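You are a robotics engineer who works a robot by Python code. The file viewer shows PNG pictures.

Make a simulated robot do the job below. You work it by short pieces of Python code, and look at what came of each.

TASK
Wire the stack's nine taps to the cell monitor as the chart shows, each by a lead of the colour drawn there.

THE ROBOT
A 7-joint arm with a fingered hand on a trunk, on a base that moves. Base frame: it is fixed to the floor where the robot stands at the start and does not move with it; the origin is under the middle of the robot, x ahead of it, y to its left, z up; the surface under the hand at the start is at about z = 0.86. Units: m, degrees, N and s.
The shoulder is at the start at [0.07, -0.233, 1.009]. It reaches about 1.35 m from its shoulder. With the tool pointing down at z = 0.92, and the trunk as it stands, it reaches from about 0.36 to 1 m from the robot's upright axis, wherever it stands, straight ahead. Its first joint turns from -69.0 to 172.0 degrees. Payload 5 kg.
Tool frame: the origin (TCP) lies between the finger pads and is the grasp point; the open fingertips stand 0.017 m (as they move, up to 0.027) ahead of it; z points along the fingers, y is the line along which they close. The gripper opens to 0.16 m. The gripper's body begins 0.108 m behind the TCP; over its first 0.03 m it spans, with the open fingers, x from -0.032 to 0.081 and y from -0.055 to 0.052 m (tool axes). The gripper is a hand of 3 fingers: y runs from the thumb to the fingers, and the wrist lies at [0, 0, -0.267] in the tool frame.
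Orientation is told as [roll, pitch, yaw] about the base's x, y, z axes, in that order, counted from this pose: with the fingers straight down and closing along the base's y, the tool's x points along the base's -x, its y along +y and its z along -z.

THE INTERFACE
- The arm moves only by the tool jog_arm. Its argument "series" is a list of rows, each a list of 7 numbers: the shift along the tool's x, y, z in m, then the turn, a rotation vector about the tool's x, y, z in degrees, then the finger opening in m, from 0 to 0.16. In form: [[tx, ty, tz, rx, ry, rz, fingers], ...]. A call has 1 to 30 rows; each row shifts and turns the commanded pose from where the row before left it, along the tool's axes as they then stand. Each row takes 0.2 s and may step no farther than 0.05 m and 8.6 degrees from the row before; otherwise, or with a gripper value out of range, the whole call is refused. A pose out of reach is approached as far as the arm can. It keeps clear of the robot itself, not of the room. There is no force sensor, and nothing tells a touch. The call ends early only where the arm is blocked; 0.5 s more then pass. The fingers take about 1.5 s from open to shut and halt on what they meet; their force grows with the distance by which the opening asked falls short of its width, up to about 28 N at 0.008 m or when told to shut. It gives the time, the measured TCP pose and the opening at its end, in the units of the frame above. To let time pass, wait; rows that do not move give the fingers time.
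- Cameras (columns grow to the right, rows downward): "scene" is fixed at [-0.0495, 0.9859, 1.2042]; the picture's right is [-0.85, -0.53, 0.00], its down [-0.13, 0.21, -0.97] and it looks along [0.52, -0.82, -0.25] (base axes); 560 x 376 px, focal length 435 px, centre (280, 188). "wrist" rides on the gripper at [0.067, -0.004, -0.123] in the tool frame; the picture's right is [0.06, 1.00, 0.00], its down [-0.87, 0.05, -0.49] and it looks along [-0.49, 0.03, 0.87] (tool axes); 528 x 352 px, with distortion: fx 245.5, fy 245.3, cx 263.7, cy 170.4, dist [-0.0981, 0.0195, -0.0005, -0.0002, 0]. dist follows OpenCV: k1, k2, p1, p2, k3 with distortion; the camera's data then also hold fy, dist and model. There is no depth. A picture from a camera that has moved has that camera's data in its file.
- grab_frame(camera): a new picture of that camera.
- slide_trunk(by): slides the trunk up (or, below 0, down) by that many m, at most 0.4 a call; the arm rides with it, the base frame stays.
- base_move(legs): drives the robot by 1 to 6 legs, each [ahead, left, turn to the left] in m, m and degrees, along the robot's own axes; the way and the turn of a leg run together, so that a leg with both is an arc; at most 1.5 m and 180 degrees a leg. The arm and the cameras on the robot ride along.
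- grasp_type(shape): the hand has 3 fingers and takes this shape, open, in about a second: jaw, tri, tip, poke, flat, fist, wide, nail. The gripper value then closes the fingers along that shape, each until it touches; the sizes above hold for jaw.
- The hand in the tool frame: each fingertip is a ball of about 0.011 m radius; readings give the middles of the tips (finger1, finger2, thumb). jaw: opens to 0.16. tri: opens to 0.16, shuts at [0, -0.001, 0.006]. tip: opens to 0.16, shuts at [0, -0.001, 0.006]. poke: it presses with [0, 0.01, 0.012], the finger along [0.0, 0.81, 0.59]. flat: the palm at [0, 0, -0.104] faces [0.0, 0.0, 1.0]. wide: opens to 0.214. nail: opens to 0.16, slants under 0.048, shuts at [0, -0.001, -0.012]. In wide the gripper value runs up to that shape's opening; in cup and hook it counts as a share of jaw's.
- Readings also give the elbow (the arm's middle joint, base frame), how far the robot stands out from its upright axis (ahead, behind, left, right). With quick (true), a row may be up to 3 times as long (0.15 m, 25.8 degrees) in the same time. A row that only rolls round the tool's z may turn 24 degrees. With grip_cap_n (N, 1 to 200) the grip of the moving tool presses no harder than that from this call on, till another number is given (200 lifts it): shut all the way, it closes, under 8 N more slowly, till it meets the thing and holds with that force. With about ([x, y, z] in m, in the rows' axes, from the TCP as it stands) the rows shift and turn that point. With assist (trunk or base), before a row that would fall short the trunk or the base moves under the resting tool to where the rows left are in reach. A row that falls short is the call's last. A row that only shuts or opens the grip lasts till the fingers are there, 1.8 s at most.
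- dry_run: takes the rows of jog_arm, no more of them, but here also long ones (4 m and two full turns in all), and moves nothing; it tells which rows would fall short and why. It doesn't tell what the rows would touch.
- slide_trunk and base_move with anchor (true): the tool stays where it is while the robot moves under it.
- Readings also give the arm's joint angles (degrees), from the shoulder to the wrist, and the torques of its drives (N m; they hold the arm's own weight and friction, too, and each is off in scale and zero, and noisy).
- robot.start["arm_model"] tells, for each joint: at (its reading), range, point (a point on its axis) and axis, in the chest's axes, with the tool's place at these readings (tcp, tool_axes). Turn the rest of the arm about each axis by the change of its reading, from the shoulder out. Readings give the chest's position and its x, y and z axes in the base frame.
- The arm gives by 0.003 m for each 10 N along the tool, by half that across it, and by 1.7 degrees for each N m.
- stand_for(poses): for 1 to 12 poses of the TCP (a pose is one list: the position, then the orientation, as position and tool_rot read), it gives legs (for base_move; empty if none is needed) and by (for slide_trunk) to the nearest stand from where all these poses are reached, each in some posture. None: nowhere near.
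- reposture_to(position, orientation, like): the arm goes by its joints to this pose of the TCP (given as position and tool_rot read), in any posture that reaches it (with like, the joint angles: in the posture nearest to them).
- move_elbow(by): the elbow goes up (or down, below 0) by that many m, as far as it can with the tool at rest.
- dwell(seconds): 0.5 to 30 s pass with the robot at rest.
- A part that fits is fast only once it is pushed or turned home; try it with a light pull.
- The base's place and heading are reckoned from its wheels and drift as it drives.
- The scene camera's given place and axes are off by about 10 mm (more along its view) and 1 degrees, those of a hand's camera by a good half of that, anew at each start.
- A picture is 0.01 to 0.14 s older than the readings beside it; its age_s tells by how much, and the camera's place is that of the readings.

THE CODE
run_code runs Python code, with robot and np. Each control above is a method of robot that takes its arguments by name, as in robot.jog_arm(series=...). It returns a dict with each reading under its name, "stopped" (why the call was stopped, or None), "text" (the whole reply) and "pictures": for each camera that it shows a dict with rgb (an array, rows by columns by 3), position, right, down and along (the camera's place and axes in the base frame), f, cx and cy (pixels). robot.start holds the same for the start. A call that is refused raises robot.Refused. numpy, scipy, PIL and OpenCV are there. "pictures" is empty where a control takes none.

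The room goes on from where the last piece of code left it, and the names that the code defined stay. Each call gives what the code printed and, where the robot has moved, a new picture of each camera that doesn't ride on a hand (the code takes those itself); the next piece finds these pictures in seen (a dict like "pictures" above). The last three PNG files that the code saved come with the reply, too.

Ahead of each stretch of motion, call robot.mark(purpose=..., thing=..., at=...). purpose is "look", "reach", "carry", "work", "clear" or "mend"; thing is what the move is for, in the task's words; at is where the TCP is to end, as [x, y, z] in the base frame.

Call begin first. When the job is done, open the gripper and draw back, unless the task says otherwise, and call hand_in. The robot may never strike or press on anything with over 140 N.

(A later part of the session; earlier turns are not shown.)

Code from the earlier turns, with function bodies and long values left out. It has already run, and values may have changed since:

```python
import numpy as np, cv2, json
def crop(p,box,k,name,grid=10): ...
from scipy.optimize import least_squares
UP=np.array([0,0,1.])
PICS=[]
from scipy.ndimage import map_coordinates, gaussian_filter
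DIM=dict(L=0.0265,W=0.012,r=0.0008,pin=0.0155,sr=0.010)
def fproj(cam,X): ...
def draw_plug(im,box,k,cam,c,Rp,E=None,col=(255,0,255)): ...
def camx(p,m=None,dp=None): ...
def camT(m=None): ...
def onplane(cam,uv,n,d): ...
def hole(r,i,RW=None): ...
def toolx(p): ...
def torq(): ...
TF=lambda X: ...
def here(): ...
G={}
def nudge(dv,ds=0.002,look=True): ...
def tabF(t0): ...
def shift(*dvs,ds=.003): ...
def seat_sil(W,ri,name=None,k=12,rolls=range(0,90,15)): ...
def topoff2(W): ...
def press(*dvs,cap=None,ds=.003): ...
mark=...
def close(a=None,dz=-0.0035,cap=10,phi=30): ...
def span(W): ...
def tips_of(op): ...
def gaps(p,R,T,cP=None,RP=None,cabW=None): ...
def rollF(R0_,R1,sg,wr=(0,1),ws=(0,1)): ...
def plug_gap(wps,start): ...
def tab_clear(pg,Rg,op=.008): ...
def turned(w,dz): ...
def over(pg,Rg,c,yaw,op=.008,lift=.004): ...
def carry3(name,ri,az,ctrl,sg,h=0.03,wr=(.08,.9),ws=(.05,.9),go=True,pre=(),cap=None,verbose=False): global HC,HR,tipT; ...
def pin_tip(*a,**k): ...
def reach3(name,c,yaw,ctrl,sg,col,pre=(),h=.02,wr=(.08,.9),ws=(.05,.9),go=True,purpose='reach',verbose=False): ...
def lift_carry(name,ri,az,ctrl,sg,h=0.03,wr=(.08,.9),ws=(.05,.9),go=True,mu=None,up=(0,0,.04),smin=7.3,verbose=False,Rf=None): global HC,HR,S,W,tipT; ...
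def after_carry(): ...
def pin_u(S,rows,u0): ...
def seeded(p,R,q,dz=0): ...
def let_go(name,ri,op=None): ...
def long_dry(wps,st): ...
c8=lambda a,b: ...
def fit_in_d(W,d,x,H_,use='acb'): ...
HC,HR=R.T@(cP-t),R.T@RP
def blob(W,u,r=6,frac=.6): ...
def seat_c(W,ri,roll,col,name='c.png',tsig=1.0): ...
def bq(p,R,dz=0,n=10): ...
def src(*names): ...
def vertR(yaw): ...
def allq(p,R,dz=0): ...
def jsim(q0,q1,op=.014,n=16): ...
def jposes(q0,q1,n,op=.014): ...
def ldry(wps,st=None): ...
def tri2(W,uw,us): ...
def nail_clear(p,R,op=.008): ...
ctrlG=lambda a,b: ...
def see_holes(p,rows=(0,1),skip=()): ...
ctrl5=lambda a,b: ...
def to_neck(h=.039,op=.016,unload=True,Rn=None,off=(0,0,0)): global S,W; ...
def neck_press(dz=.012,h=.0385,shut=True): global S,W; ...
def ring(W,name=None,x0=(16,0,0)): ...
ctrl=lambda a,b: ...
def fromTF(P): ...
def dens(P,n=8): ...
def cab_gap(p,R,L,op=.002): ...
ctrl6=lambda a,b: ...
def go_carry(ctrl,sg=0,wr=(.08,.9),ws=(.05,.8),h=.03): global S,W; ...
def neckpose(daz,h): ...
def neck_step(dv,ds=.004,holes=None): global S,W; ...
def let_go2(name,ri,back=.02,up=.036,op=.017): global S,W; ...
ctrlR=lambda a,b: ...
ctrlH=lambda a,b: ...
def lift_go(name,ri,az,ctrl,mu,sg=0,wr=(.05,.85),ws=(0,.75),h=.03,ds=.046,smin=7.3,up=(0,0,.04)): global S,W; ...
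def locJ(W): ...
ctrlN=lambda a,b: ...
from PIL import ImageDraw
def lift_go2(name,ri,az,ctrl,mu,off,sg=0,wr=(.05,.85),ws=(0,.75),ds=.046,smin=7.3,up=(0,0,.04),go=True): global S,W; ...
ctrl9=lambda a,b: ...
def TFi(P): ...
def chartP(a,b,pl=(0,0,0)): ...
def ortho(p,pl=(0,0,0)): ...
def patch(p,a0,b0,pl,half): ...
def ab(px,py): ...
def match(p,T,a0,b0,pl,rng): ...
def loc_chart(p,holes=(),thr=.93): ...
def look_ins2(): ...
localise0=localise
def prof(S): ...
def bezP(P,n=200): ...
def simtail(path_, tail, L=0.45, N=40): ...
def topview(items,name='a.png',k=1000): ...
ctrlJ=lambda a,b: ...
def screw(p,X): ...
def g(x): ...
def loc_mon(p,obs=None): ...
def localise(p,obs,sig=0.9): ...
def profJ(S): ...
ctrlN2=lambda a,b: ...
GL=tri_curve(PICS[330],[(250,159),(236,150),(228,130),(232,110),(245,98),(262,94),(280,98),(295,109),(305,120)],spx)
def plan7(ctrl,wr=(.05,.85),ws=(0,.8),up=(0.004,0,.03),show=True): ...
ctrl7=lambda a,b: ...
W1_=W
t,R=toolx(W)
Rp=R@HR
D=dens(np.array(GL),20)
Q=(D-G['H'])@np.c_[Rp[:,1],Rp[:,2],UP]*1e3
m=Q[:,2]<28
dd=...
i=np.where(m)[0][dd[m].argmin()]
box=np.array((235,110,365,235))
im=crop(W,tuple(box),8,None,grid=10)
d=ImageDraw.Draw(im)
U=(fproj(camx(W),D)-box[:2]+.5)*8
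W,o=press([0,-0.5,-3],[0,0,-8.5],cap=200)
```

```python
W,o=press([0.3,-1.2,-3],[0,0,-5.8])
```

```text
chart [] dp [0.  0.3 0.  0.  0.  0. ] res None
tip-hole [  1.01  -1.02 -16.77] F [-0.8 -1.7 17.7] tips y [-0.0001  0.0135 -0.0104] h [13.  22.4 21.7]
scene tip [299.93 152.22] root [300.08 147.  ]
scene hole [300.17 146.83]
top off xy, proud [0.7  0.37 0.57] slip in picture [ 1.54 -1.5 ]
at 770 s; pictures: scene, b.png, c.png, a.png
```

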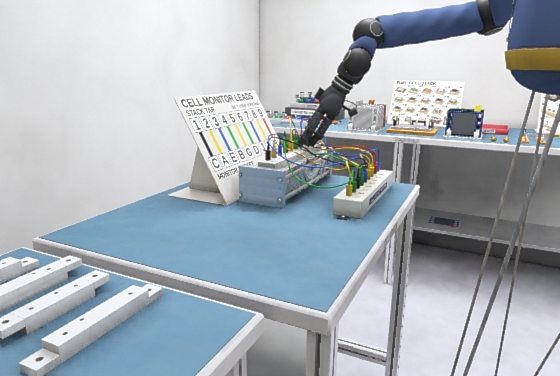

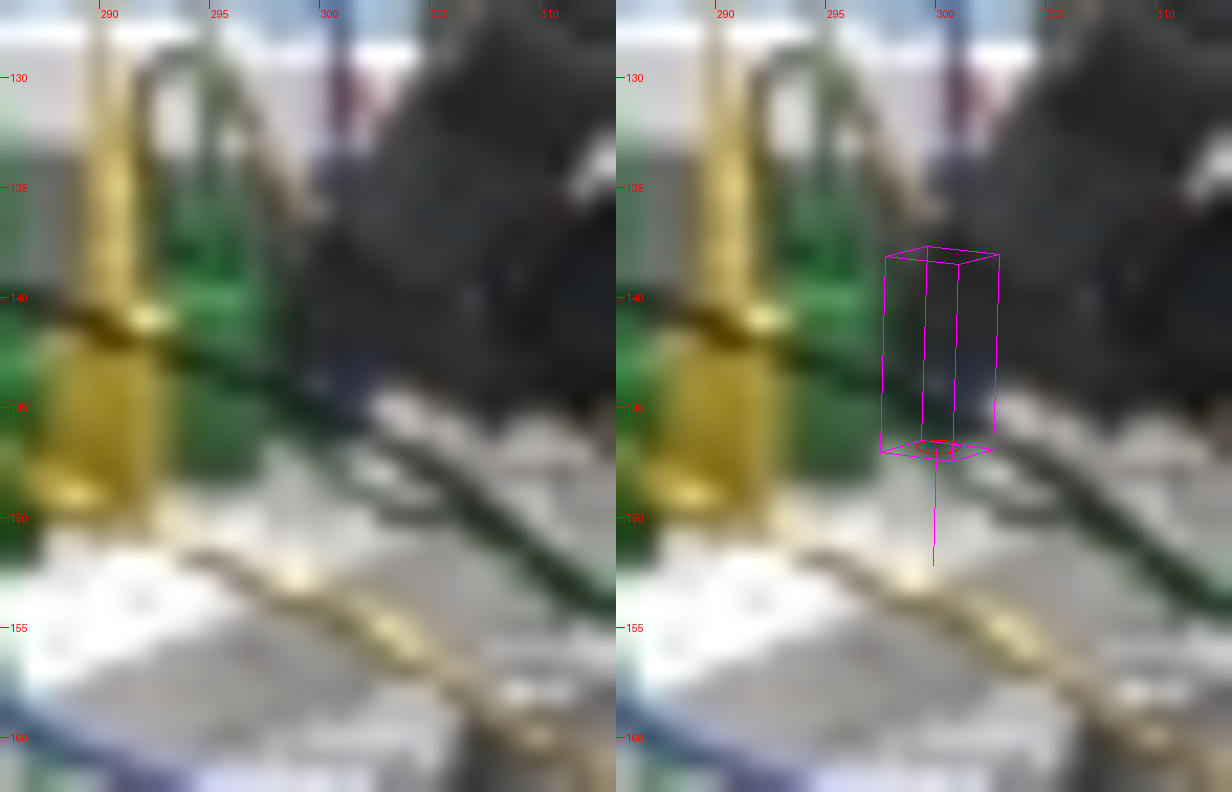

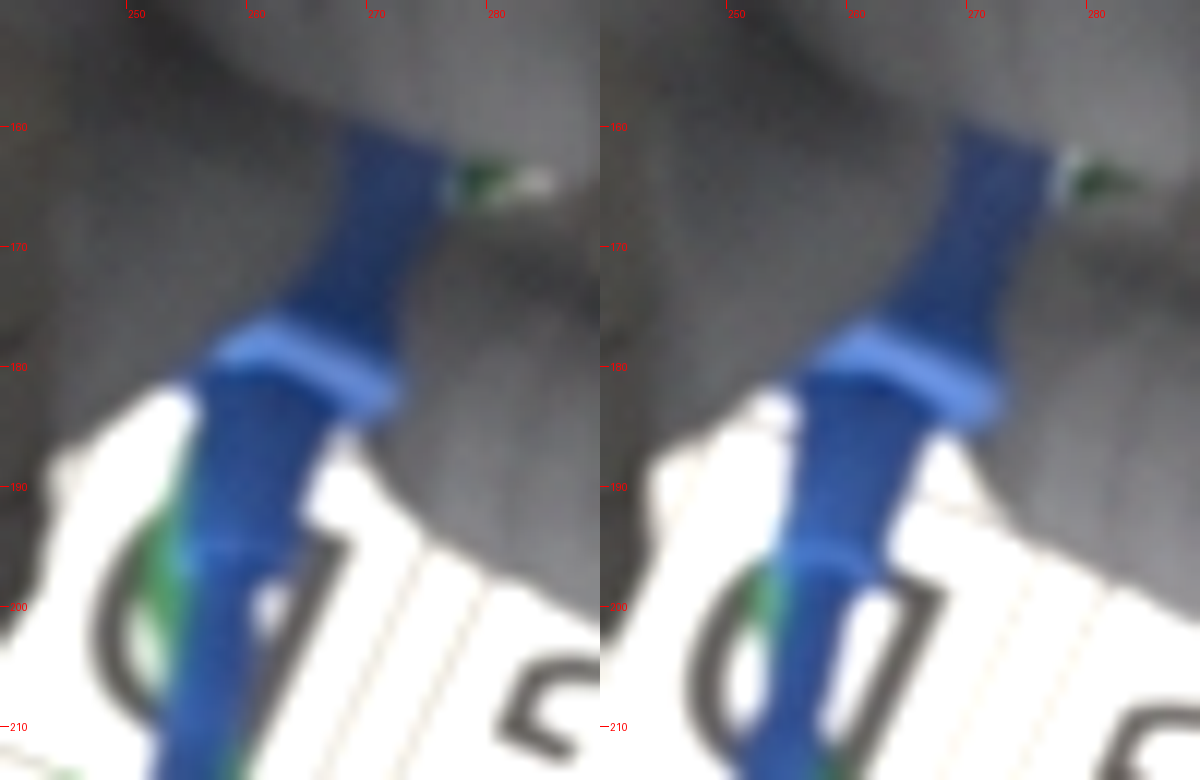

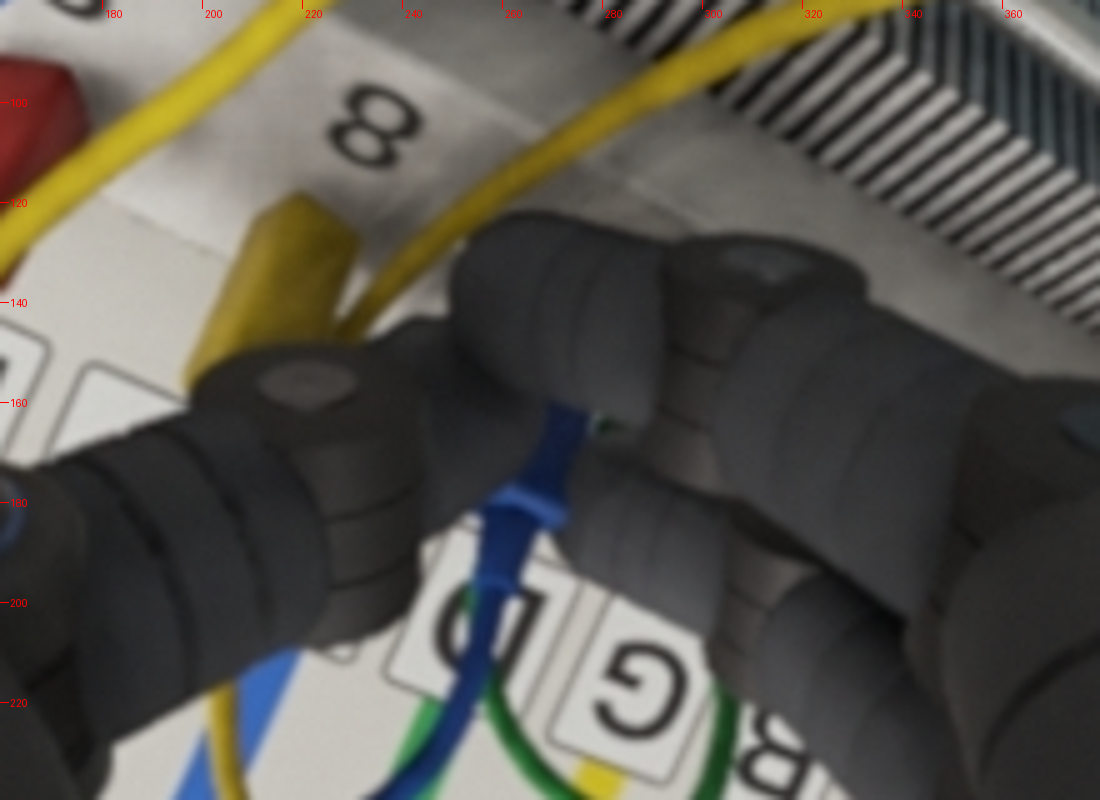

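```python
Wa=W; loc_chart(Wa,thr=.8); print(topoff2(Wa).round(2))
W,o=press([0,-0.2,-2.6]); loc_chart(W,thr=.8); o=topoff2(W)
def shiftpx(A,B,box):
    a=A['rgb'].astype(np.float32).mean(2); b=B['rgb'].astype(np.float32).mean(2); T=a[box[1]:box[3],box[0]:box[2]]; r=cv2.matchTemplate(b[box[1]-8:box[3]+8,box[0]-8:box[2]+8],T,cv2.TM_CCOEFF_NORMED); i,j=np.unravel_index(r.argmax(),r.shape)
    sp=lambda a,b,c:(a-c)/(2*(a-2*b+c)); return np.round([j-8+sp(*r[i,j-1:j+2]),i-8+sp(*r[i-1:i+2,j])],2)
print('strip digit moved',shiftpx(Wa,W,(222,94,248,116)),'plug top moved',shiftpx(Wa,W,(258,175,272,187)))
```

```text
chart ['6', 'G'] dp [-0.62  0.5  -0.65 -0.02  0.    0.02] res 0.4
top off xy, proud [ 0.08  0.57 -0.09] slip in picture [ 1.54 -1.5 ]
[ 0.08  0.57 -0.09]
chart [] dp [0.  0.3 0.  0.  0.  0. ] res None
tip-hole [  1.43  -1.22 -17.97] F [ 0.5 -0.2 24.7] tips y [-0.0001  0.0135 -0.0104] h [11.8 21.2 20.5]
scene tip [299.84 152.58] root [300.   147.37]
scene hole [300.17 146.83]
top off xy, proud [ 1.09  0.18 -0.41] slip in picture [ 1.55 -1.75]
chart ['6'] dp [-0.2   0.85  0.28 -0.   -0.01  0.02] res 0.1
top off xy, proud [ 0.89  0.74 -0.12] slip in picture [ 1.55 -1.75]
strip digit moved [-0.23  0.47] plug top moved [-0.36  0.38]
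at 770 s; pictures: scene, b.png, c.png, a.png
```

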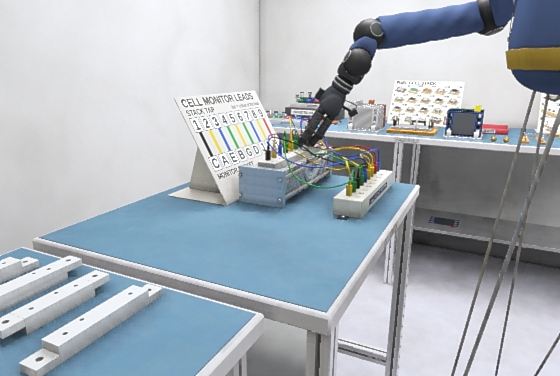

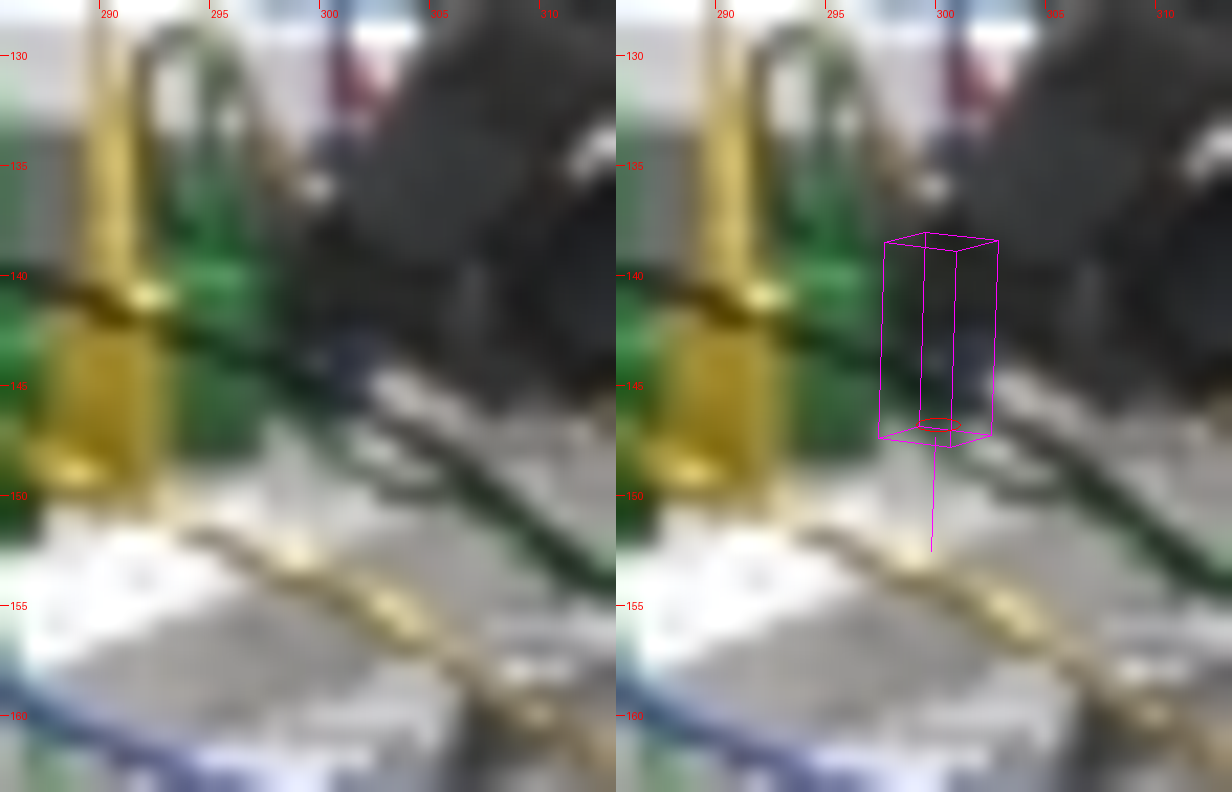

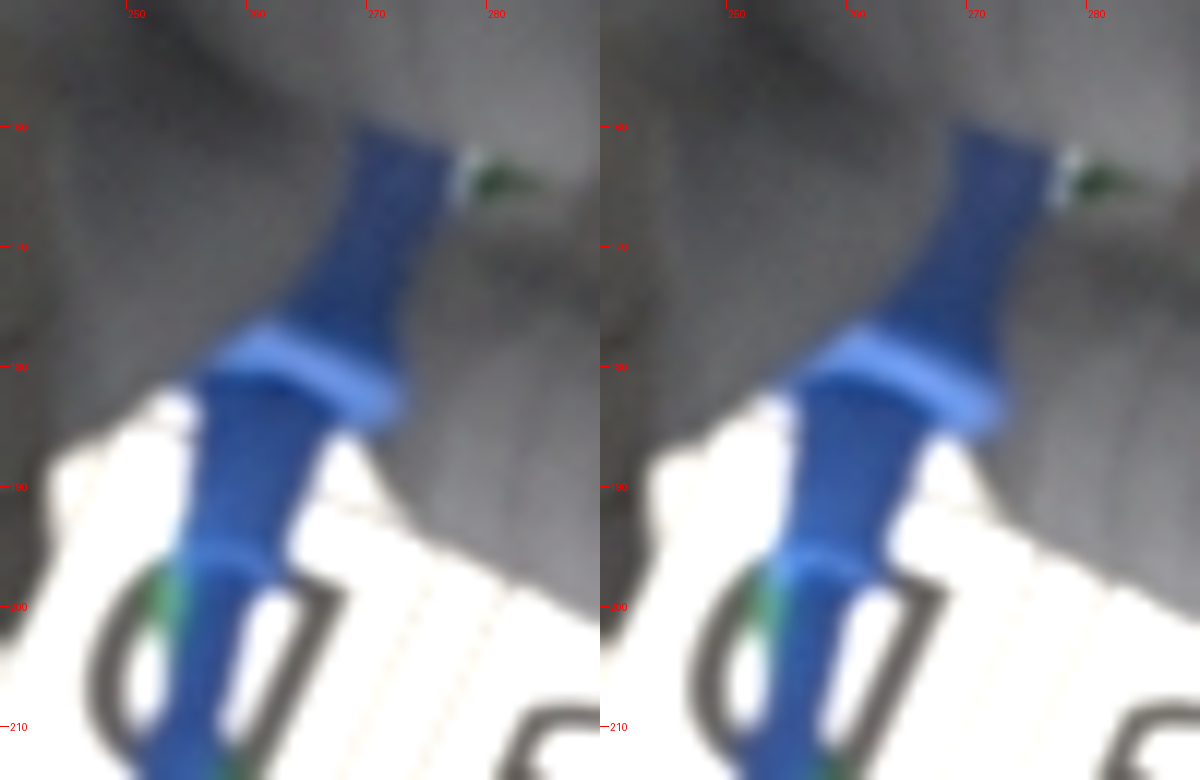

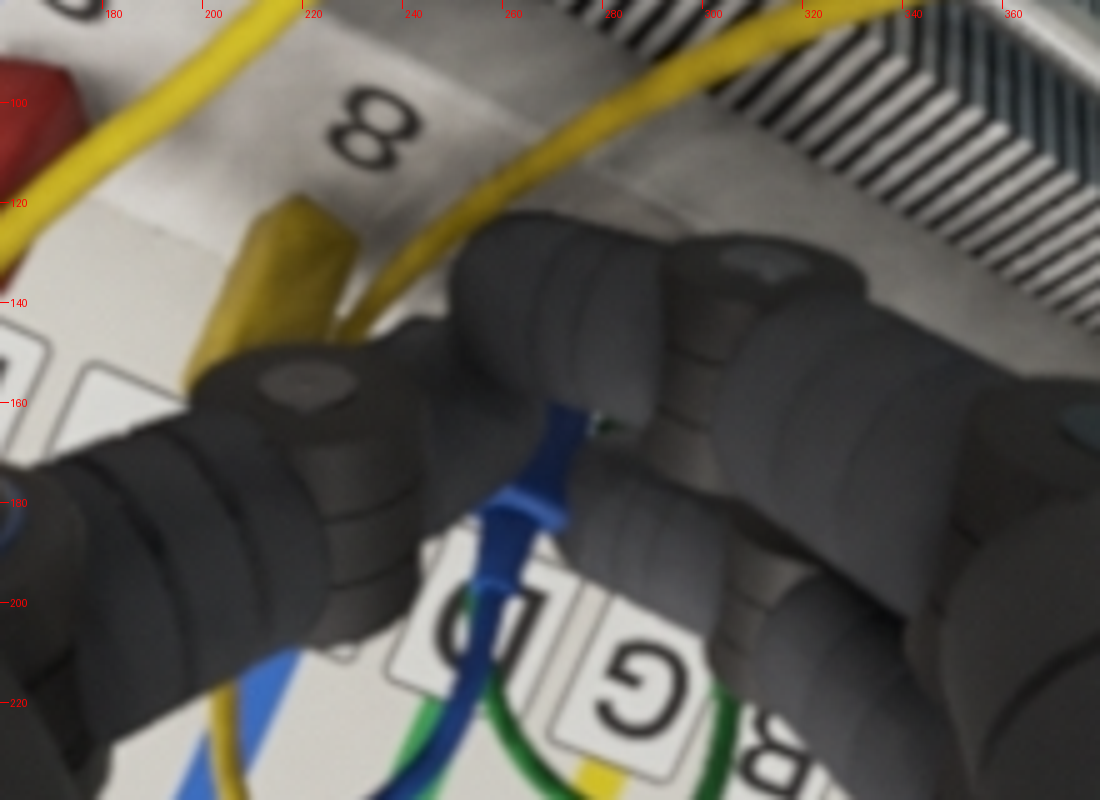

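```python
W=nudge([0,0,10.2],ds=.0051); loc_chart(W,thr=.8); o=topoff2(W)
```

```text
chart [] dp [0.  0.3 0.  0.  0.  0. ] res None
tip-hole [  0.2   -2.06 -16.72] F [-2.3 -0.3  3.4] tips y [-0.0001  0.0141 -0.009 ] h [13.3 21.6 21.3]
scene tip [300.33 152.18] root [300.44 146.96]
scene hole [300.17 146.83]
chart ['5', '6', 'G'] dp [-0.12  0.76  0.25  0.03  0.    0.  ] res 0.6
top off xy, proud [-0.22  0.17  0.51] slip in picture [ 1.81 -1.1 ]
at 771 s; pictures: scene, b.png, c.png, a.png
```

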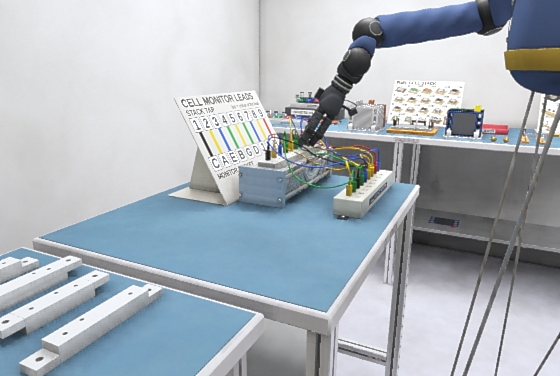

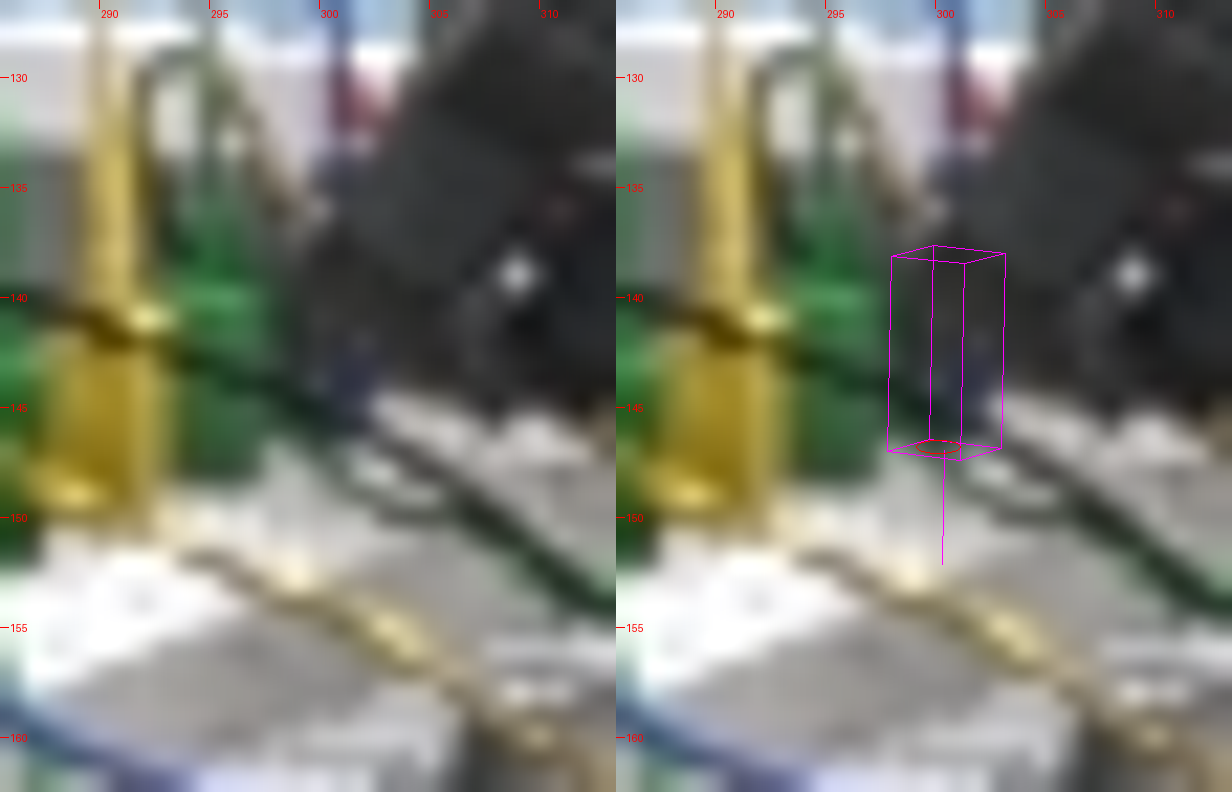

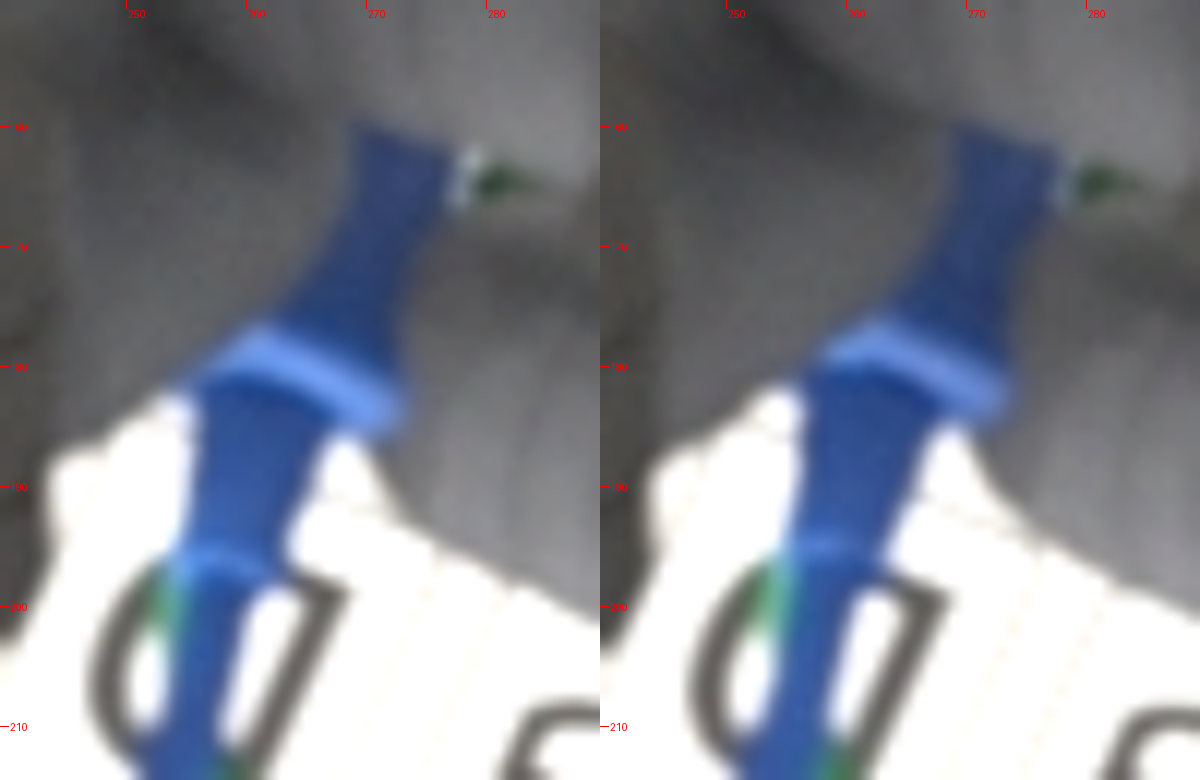

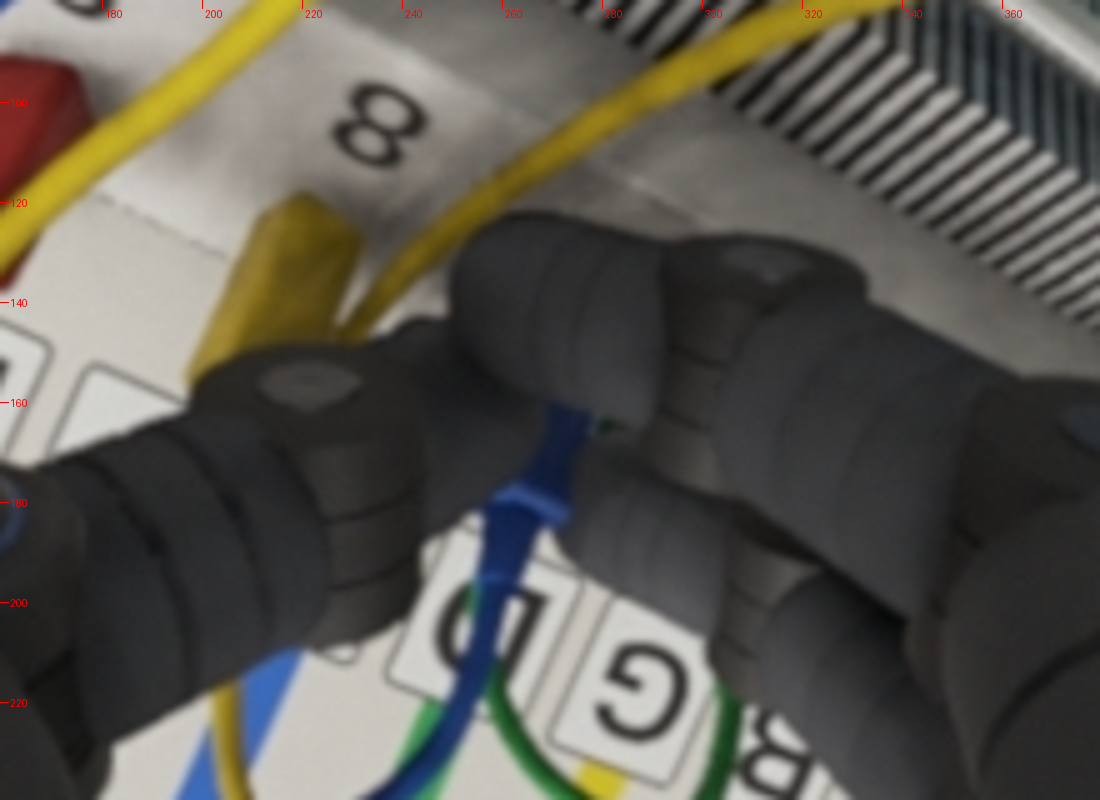

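```python
Wb=W; W=nudge([0.5,0,4.0],ds=.005); loc_chart(W,thr=.8); o=topoff2(W)
print('strip digit moved',shiftpx(Wb,W,(222,94,248,116)),'plug top moved',shiftpx(Wb,W,(258,175,272,187)))
```

```text
chart ['6'] dp [-0.25  0.83 -0.67 -0.01  0.01  0.02] res 0.2
tip-hole [  0.61  -1.48 -16.12] F [-3.3 -1.1 -5. ] tips y [-0.0001  0.0141 -0.009 ] h [13.9 22.2 21.9]
scene tip [300.13 152.  ] root [300.23 146.77]
scene hole [300.17 146.83]
chart ['5', '6', 'G'] dp [-0.68  0.62 -0.63  0.    0.02  0.01] res 0.9
top off xy, proud [-0.28 -0.11  0.33] slip in picture [ 1.76 -0.46]
strip digit moved [ 0.6  -0.92] plug top moved [ 0.39 -0.75]
at 772 s; pictures: scene, b.png, c.png, a.png
```

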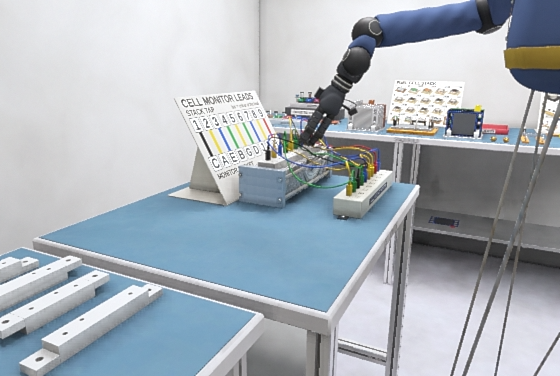

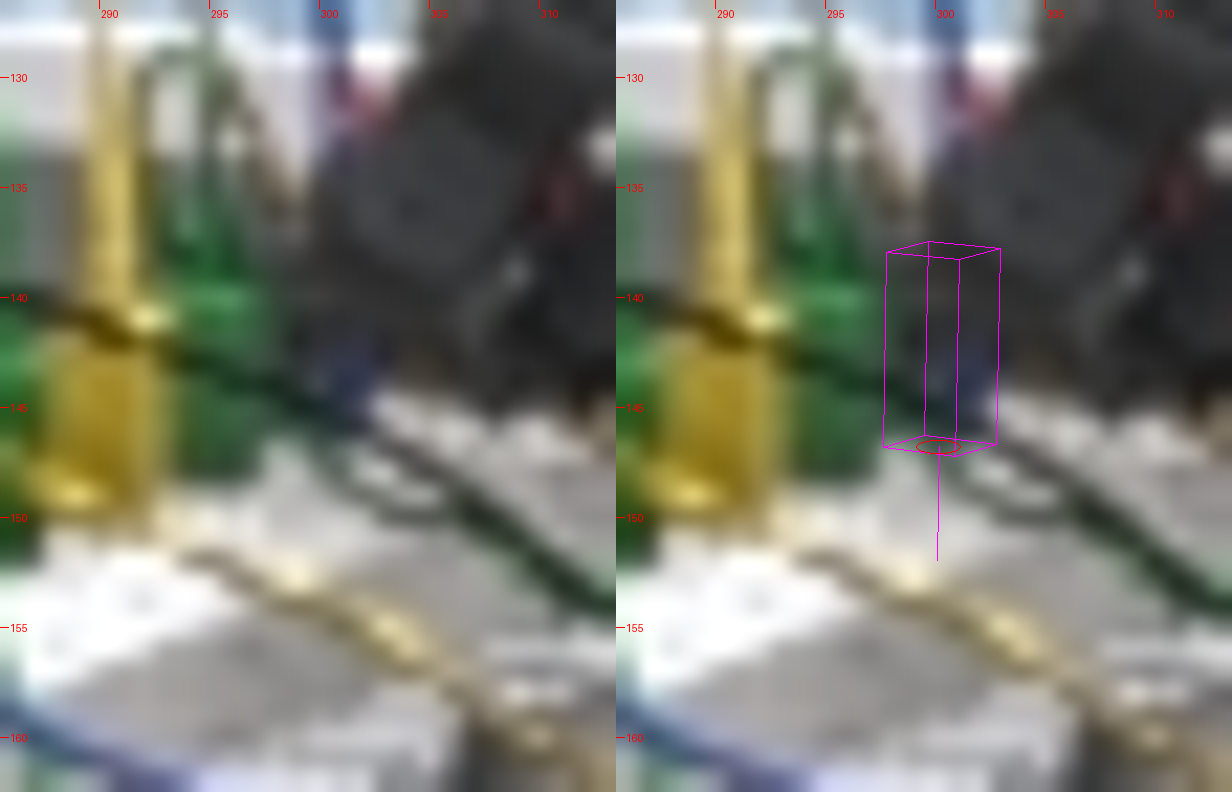

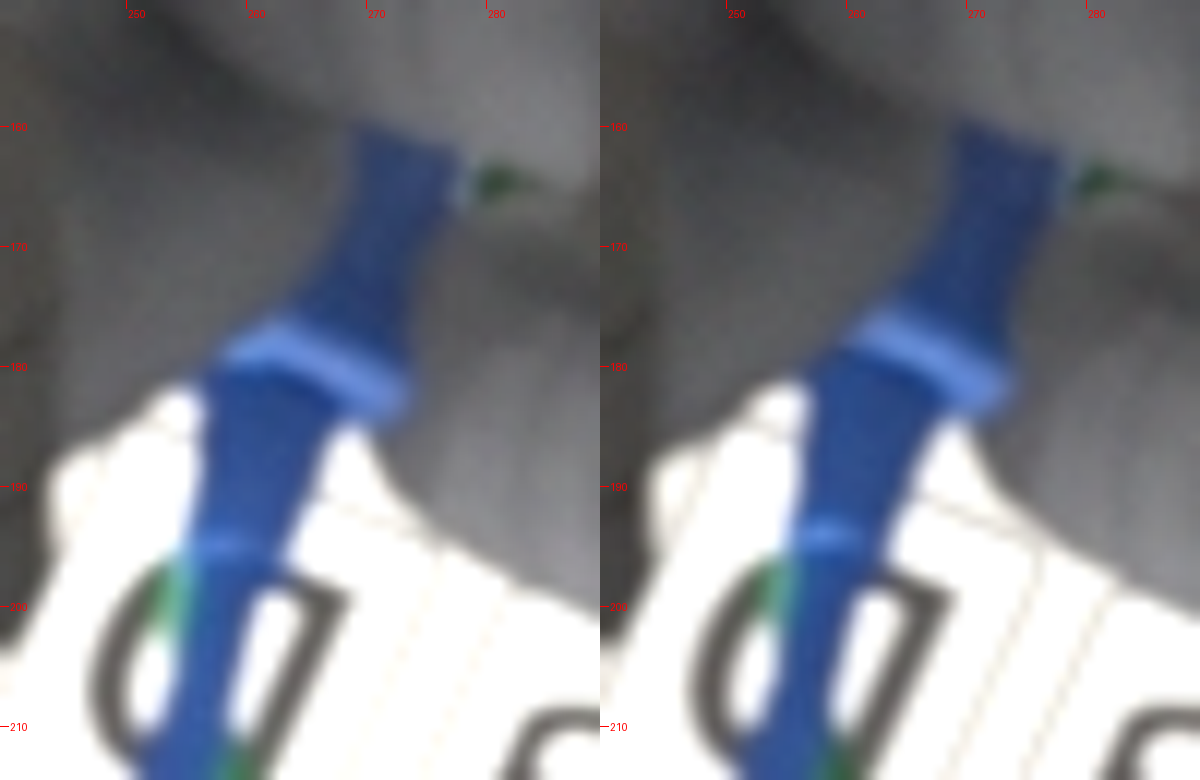

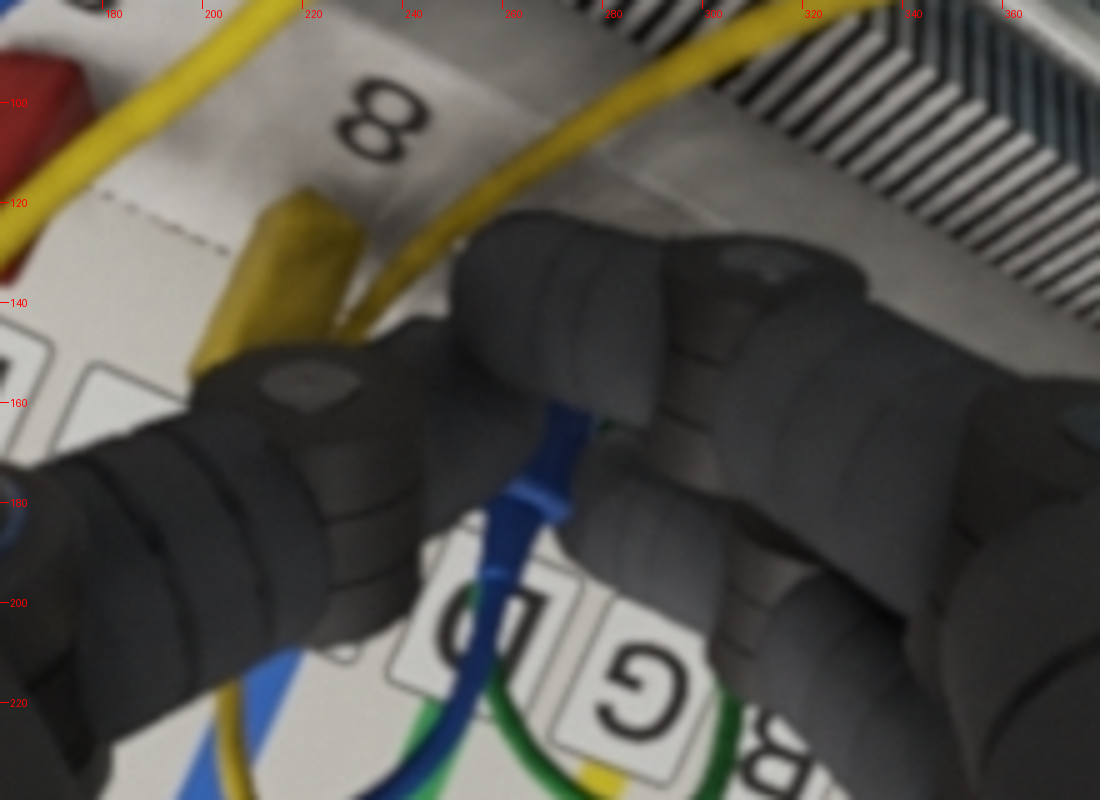

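```python
y=let_go2('blue lead in tap 7',(0,6),back=.035,up=.042,op=.012)
```

```text
chart ['5', '6', '7'] dp [-0.06 -0.03  0.6  -0.01 -0.02 -0.  ] res 0.8
(0, 6) z 1.12 roll -1 tilt -0.3 -0.3 bias -0.24 n 38 score 0.32
at 774 s; pictures: scene, b.png, a.png, c.png
```

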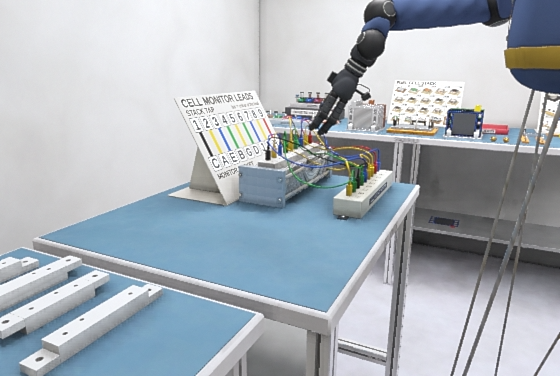

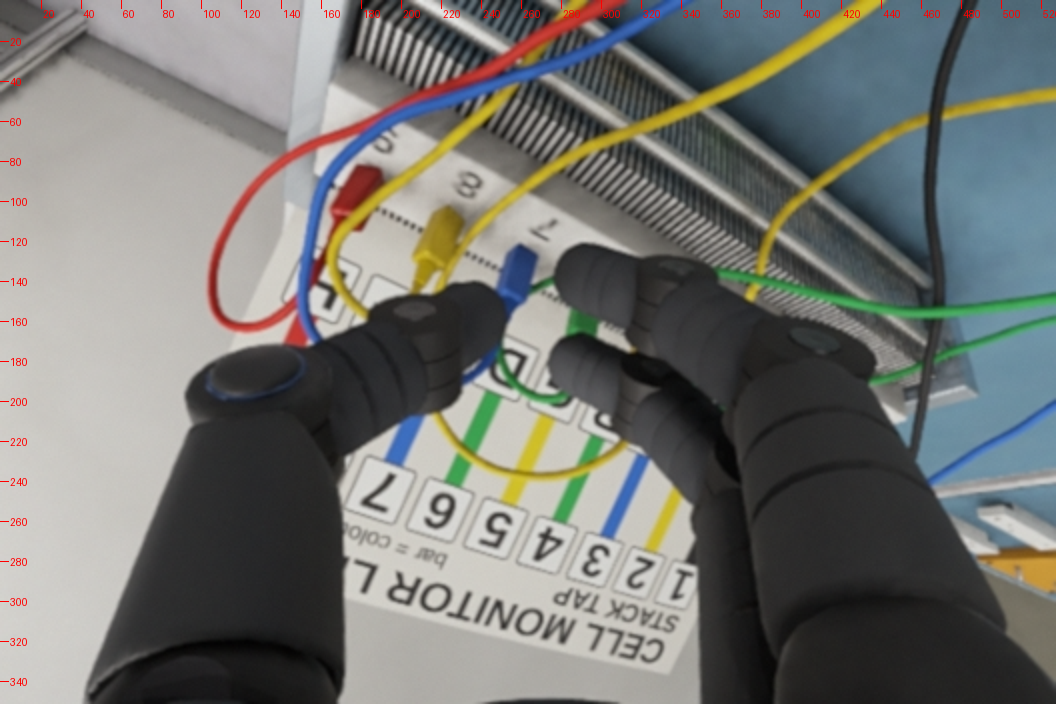

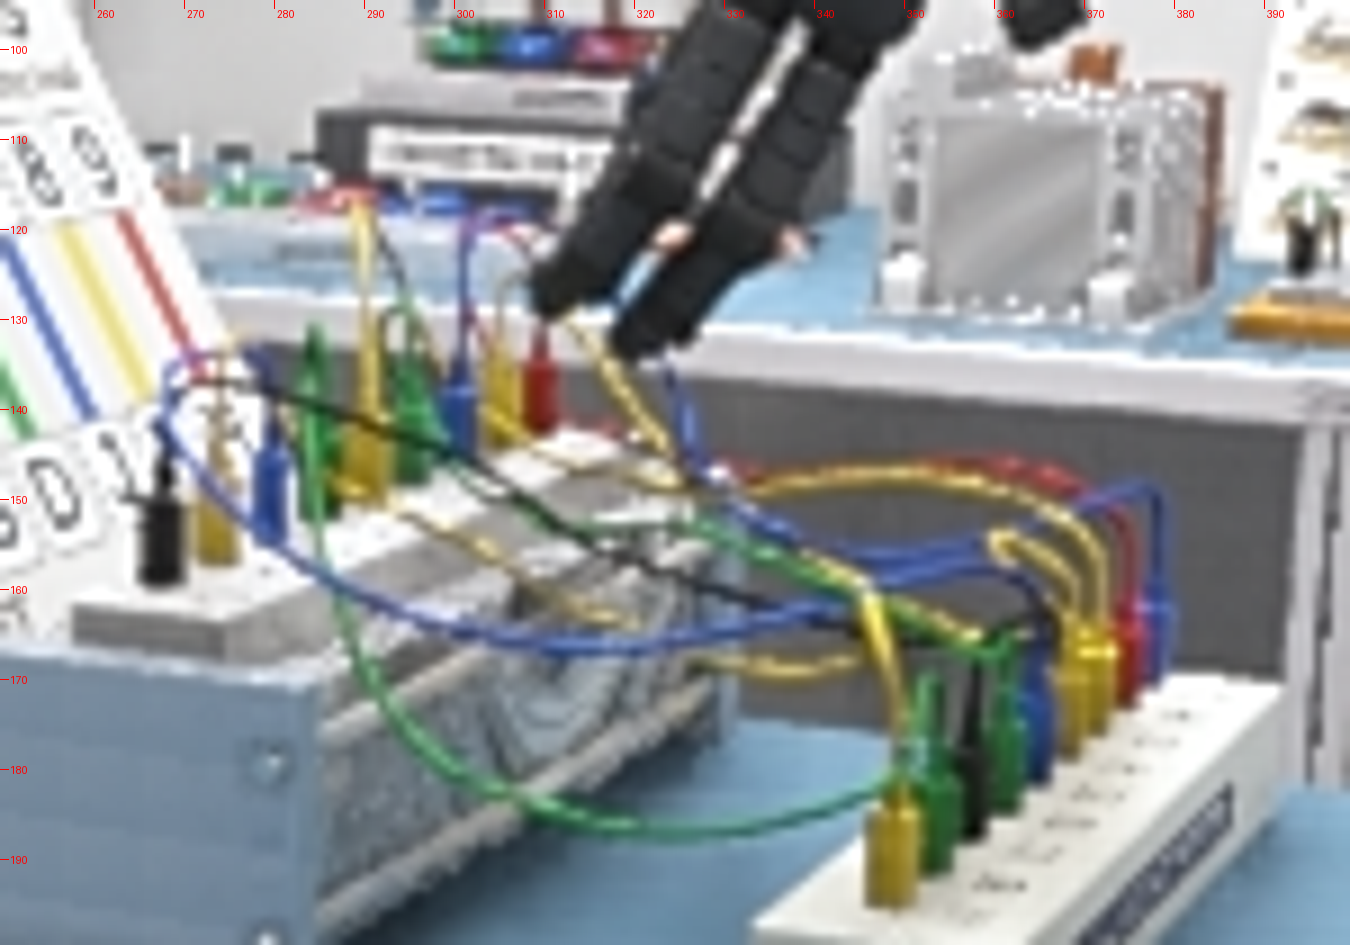

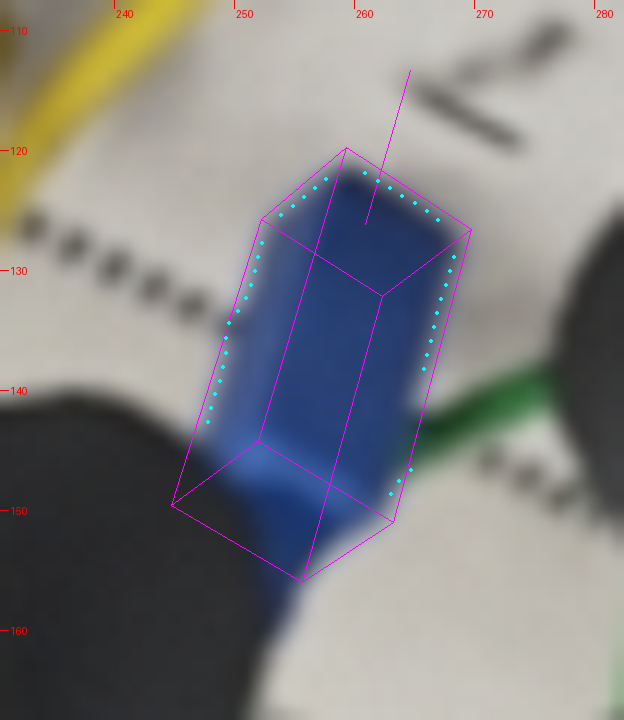

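```python
Wr=G['Wrel']; ZS=hole(0,6)[2]
for ri in ((0,7),(0,8)):
    try: seat_sil(Wr,ri)
    except Exception as e_: print(ri,e_)
def strip_patch(p,c,half,z=ZS,res=.0003):
    k=int(half/res); a,b=np.meshgrid(c[0]+np.arange(-k,k+1)*res,c[1]+np.arange(-k,k+1)*res,indexing='ij'); U=fproj(camx(p),TFi(np.c_[a.ravel(),b.ravel(),np.full(a.size,z)]))
    g=map_coordinates(p['rgb'][...,0].astype(np.float32),U.T[::-1],order=3).reshape(a.shape); return cv2.GaussianBlur(g,(0,0),1.5)-cv2.GaussianBlur(g,(0,0),12)
localise0(W1_,[(0,6,W1_,blob(W1_,(282.8,113.2),5))]) ; loc_chart(W1_,[(0,6,W1_,blob(W1_,(282.8,113.2),5))])
cs=[TF(np.ravel(onplane(camx(W1_),[uv],UP,ZS)))[0,:2] for uv in ((297,98),(254,69))]; print(cs); obs=[]
for c in cs:
    T=strip_patch(W1_,c,.0075); P=strip_patch(Wr,c,.0115); r=cv2.matchTemplate(P,T,cv2.TM_CCOEFF_NORMED); i,j=np.unravel_index(r.argmax(),r.shape)
    sp=lambda a,b,c:(a-c)/(2*(a-2*b+c)); d=np.array([i+sp(*r[i-1:i+2,j])-(r.shape[0]-1)/2,j+sp(*r[i,j-1:j+2])-(r.shape[1]-1)/2])*.0003; print(r.max().round(2),(d*1e3).round(2))
    obs.append((TFi(np.r_[c,ZS])[0],fproj(camx(Wr),TFi(np.r_[c+d,ZS]))[0]))
dp1=Wr['dp'].copy()
o=least_squares(lambda d:np.r_[np.ravel([(fproj(camx(Wr,None,d),X)[0]-u)/.1 for X,u in obs]),(d-dp1)/np.array([.6,.6,.6,.08,.08,.08])],dp1); Wr['dp']=o.x; print(o.x.round(2),o.fun.round(1))
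for ri in ((0,6),(0,7),(0,8)):
    try: seat_sil(Wr,ri,'abc'[ri[1]-6]+'.png')
    except Exception as e_: print(ri,e_)
```

```text
(0, 7) z 1.27 roll 73 tilt 0.5 -0.1 bias -0.53 n 31 score 0.36
(0, 8) z 0.05 roll 15 tilt -0.5 0.0 bias -0.63 n 22 score 0.32
holes [(0, 6)] dp [-0.21 -0.17 -0.4  -0.    0.   -0.  ] res 0.1
chart ['5', '6'] dp [-0.3  -0.22 -0.31  0.01 -0.   -0.01] res 0.3
[array([-0.0199,  0.216 ]), array([-0.0203,  0.2514])]
0.95 [ 1.24 -0.44]
0.89 [ 1.04 -0.49]
[-0.91 -0.52  0.4  -0.04 -0.    0.02] [ 1.  -0.4 -0.9  0.2 -1.4 -0.8 -0.3 -0.4  0.2  0.3]
(0, 6) z 0.10 roll -1 tilt 0.1 -0.0 bias -0.18 n 38 score 0.33
(0, 7) z 0.73 roll 73 tilt 0.5 0.3 bias -0.09 n 31 score 0.34
(0, 8) z -0.00 roll 32 tilt -1.4 -0.4 bias -0.23 n 39 score 0.37
at 774 s; pictures: a.png, b.png, c.png
```

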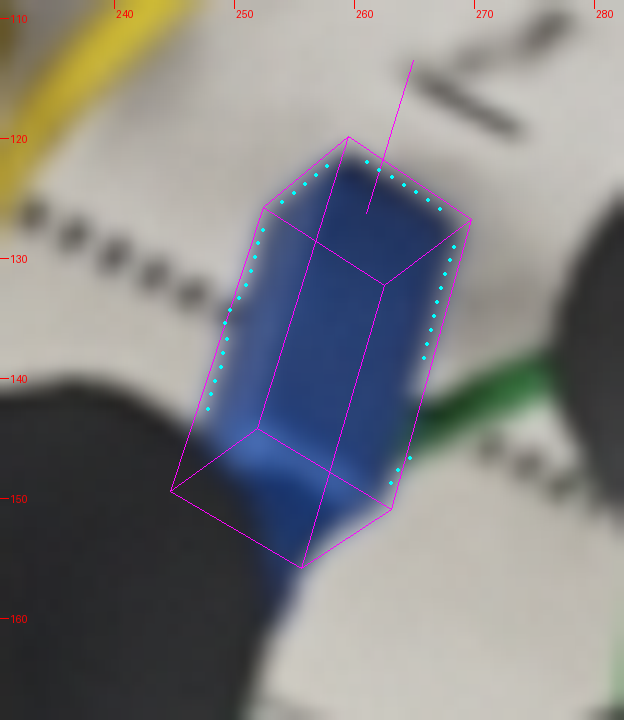

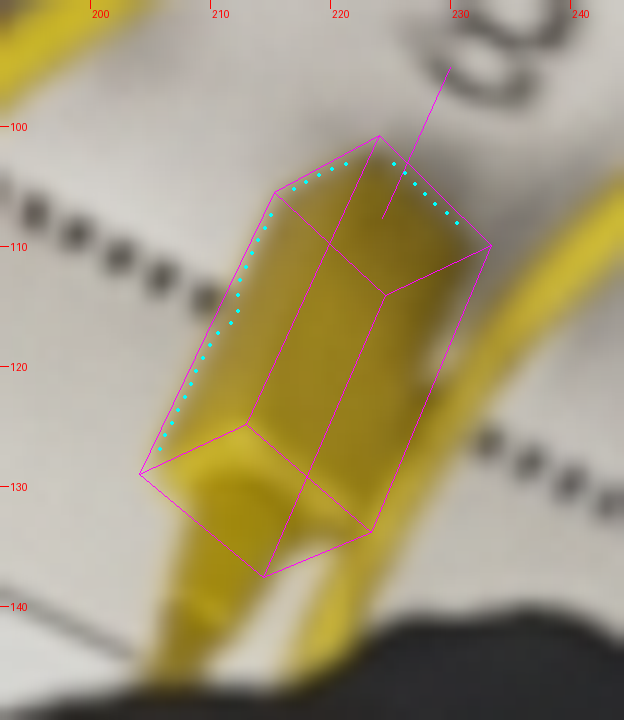

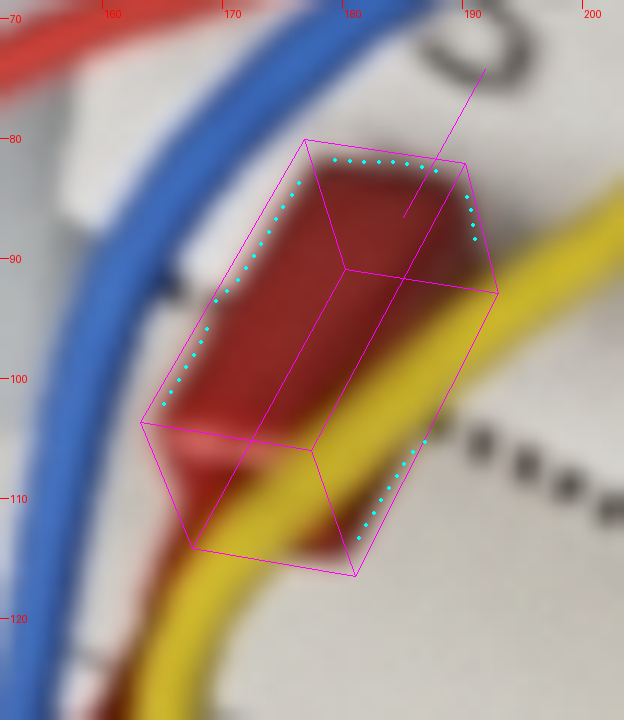

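```python
def loc_digits(p,which=(0,1)):
    obs=[]; 
    for k in which:
        c=cs[k]; T=strip_patch(W1_,c,.0075); P=strip_patch(p,c,.0115); r=cv2.matchTemplate(P,T,cv2.TM_CCOEFF_NORMED); i,j=np.unravel_index(r.argmax(),r.shape)
        if r.max()<.8 or not(0<i<r.shape[0]-1 and 0<j<r.shape[1]-1): continue
        sp=lambda a,b,c:(a-c)/(2*(a-2*b+c)); d=np.array([i+sp(*r[i-1:i+2,j])-(r.shape[0]-1)/2,j+sp(*r[i,j-1:j+2])-(r.shape[1]-1)/2])*.0003
        obs.append((TFi(np.r_[c,ZS])[0],fproj(camx(p),TFi(np.r_[c+d,ZS]))[0]))
    d1=p.get('dp',G['dp0']).copy(); o=least_squares(lambda d:np.r_[np.ravel([(fproj(camx(p,None,d),X)[0]-u)/.1 for X,u in obs]),(d-d1)/np.array([.6,.6,.6,.08,.08,.08])],d1); p['dp']=o.x; return len(obs)
for k,p in enumerate(PICS[W1_['id']:]):
    n=loc_digits(p); print(p['id'],n,end=' ')
    try: seat_sil(p,(0,7),{0:'a.png',2:'b.png',5:'c.png'}.get(k))
    except Exception as e_: print(e_)
```

```text
376 2 (0, 7) z 0.79 roll 78 tilt -1.0 -0.0 bias -0.31 n 26 score 0.25
377 2 (0, 7) z 0.88 roll -11 tilt -1.2 -0.1 bias -0.21 n 28 score 0.2
378 2 (0, 7) z 0.49 roll 79 tilt -0.8 -0.0 bias -0.28 n 30 score 0.21
379 1 (0, 7) z 0.76 roll 78 tilt -0.6 -0.0 bias -0.19 n 33 score 0.16
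380 1 (0, 7) z 0.81 roll -12 tilt 0.3 0.1 bias -0.13 n 34 score 0.16
381 1 (0, 7) z 0.83 roll 78 tilt 0.2 0.1 bias -0.11 n 34 score 0.16
382 1 (0, 7) z 0.85 roll -13 tilt 0.4 0.1 bias -0.04 n 34 score 0.15
383 1 (0, 7) z 0.80 roll 76 tilt 0.7 0.1 bias -0.12 n 34 score 0.15
384 2 (0, 7) z 0.77 roll 74 tilt 0.5 0.4 bias -0.05 n 31 score 0.34
at 774 s; pictures: a.png, b.png, c.png
```

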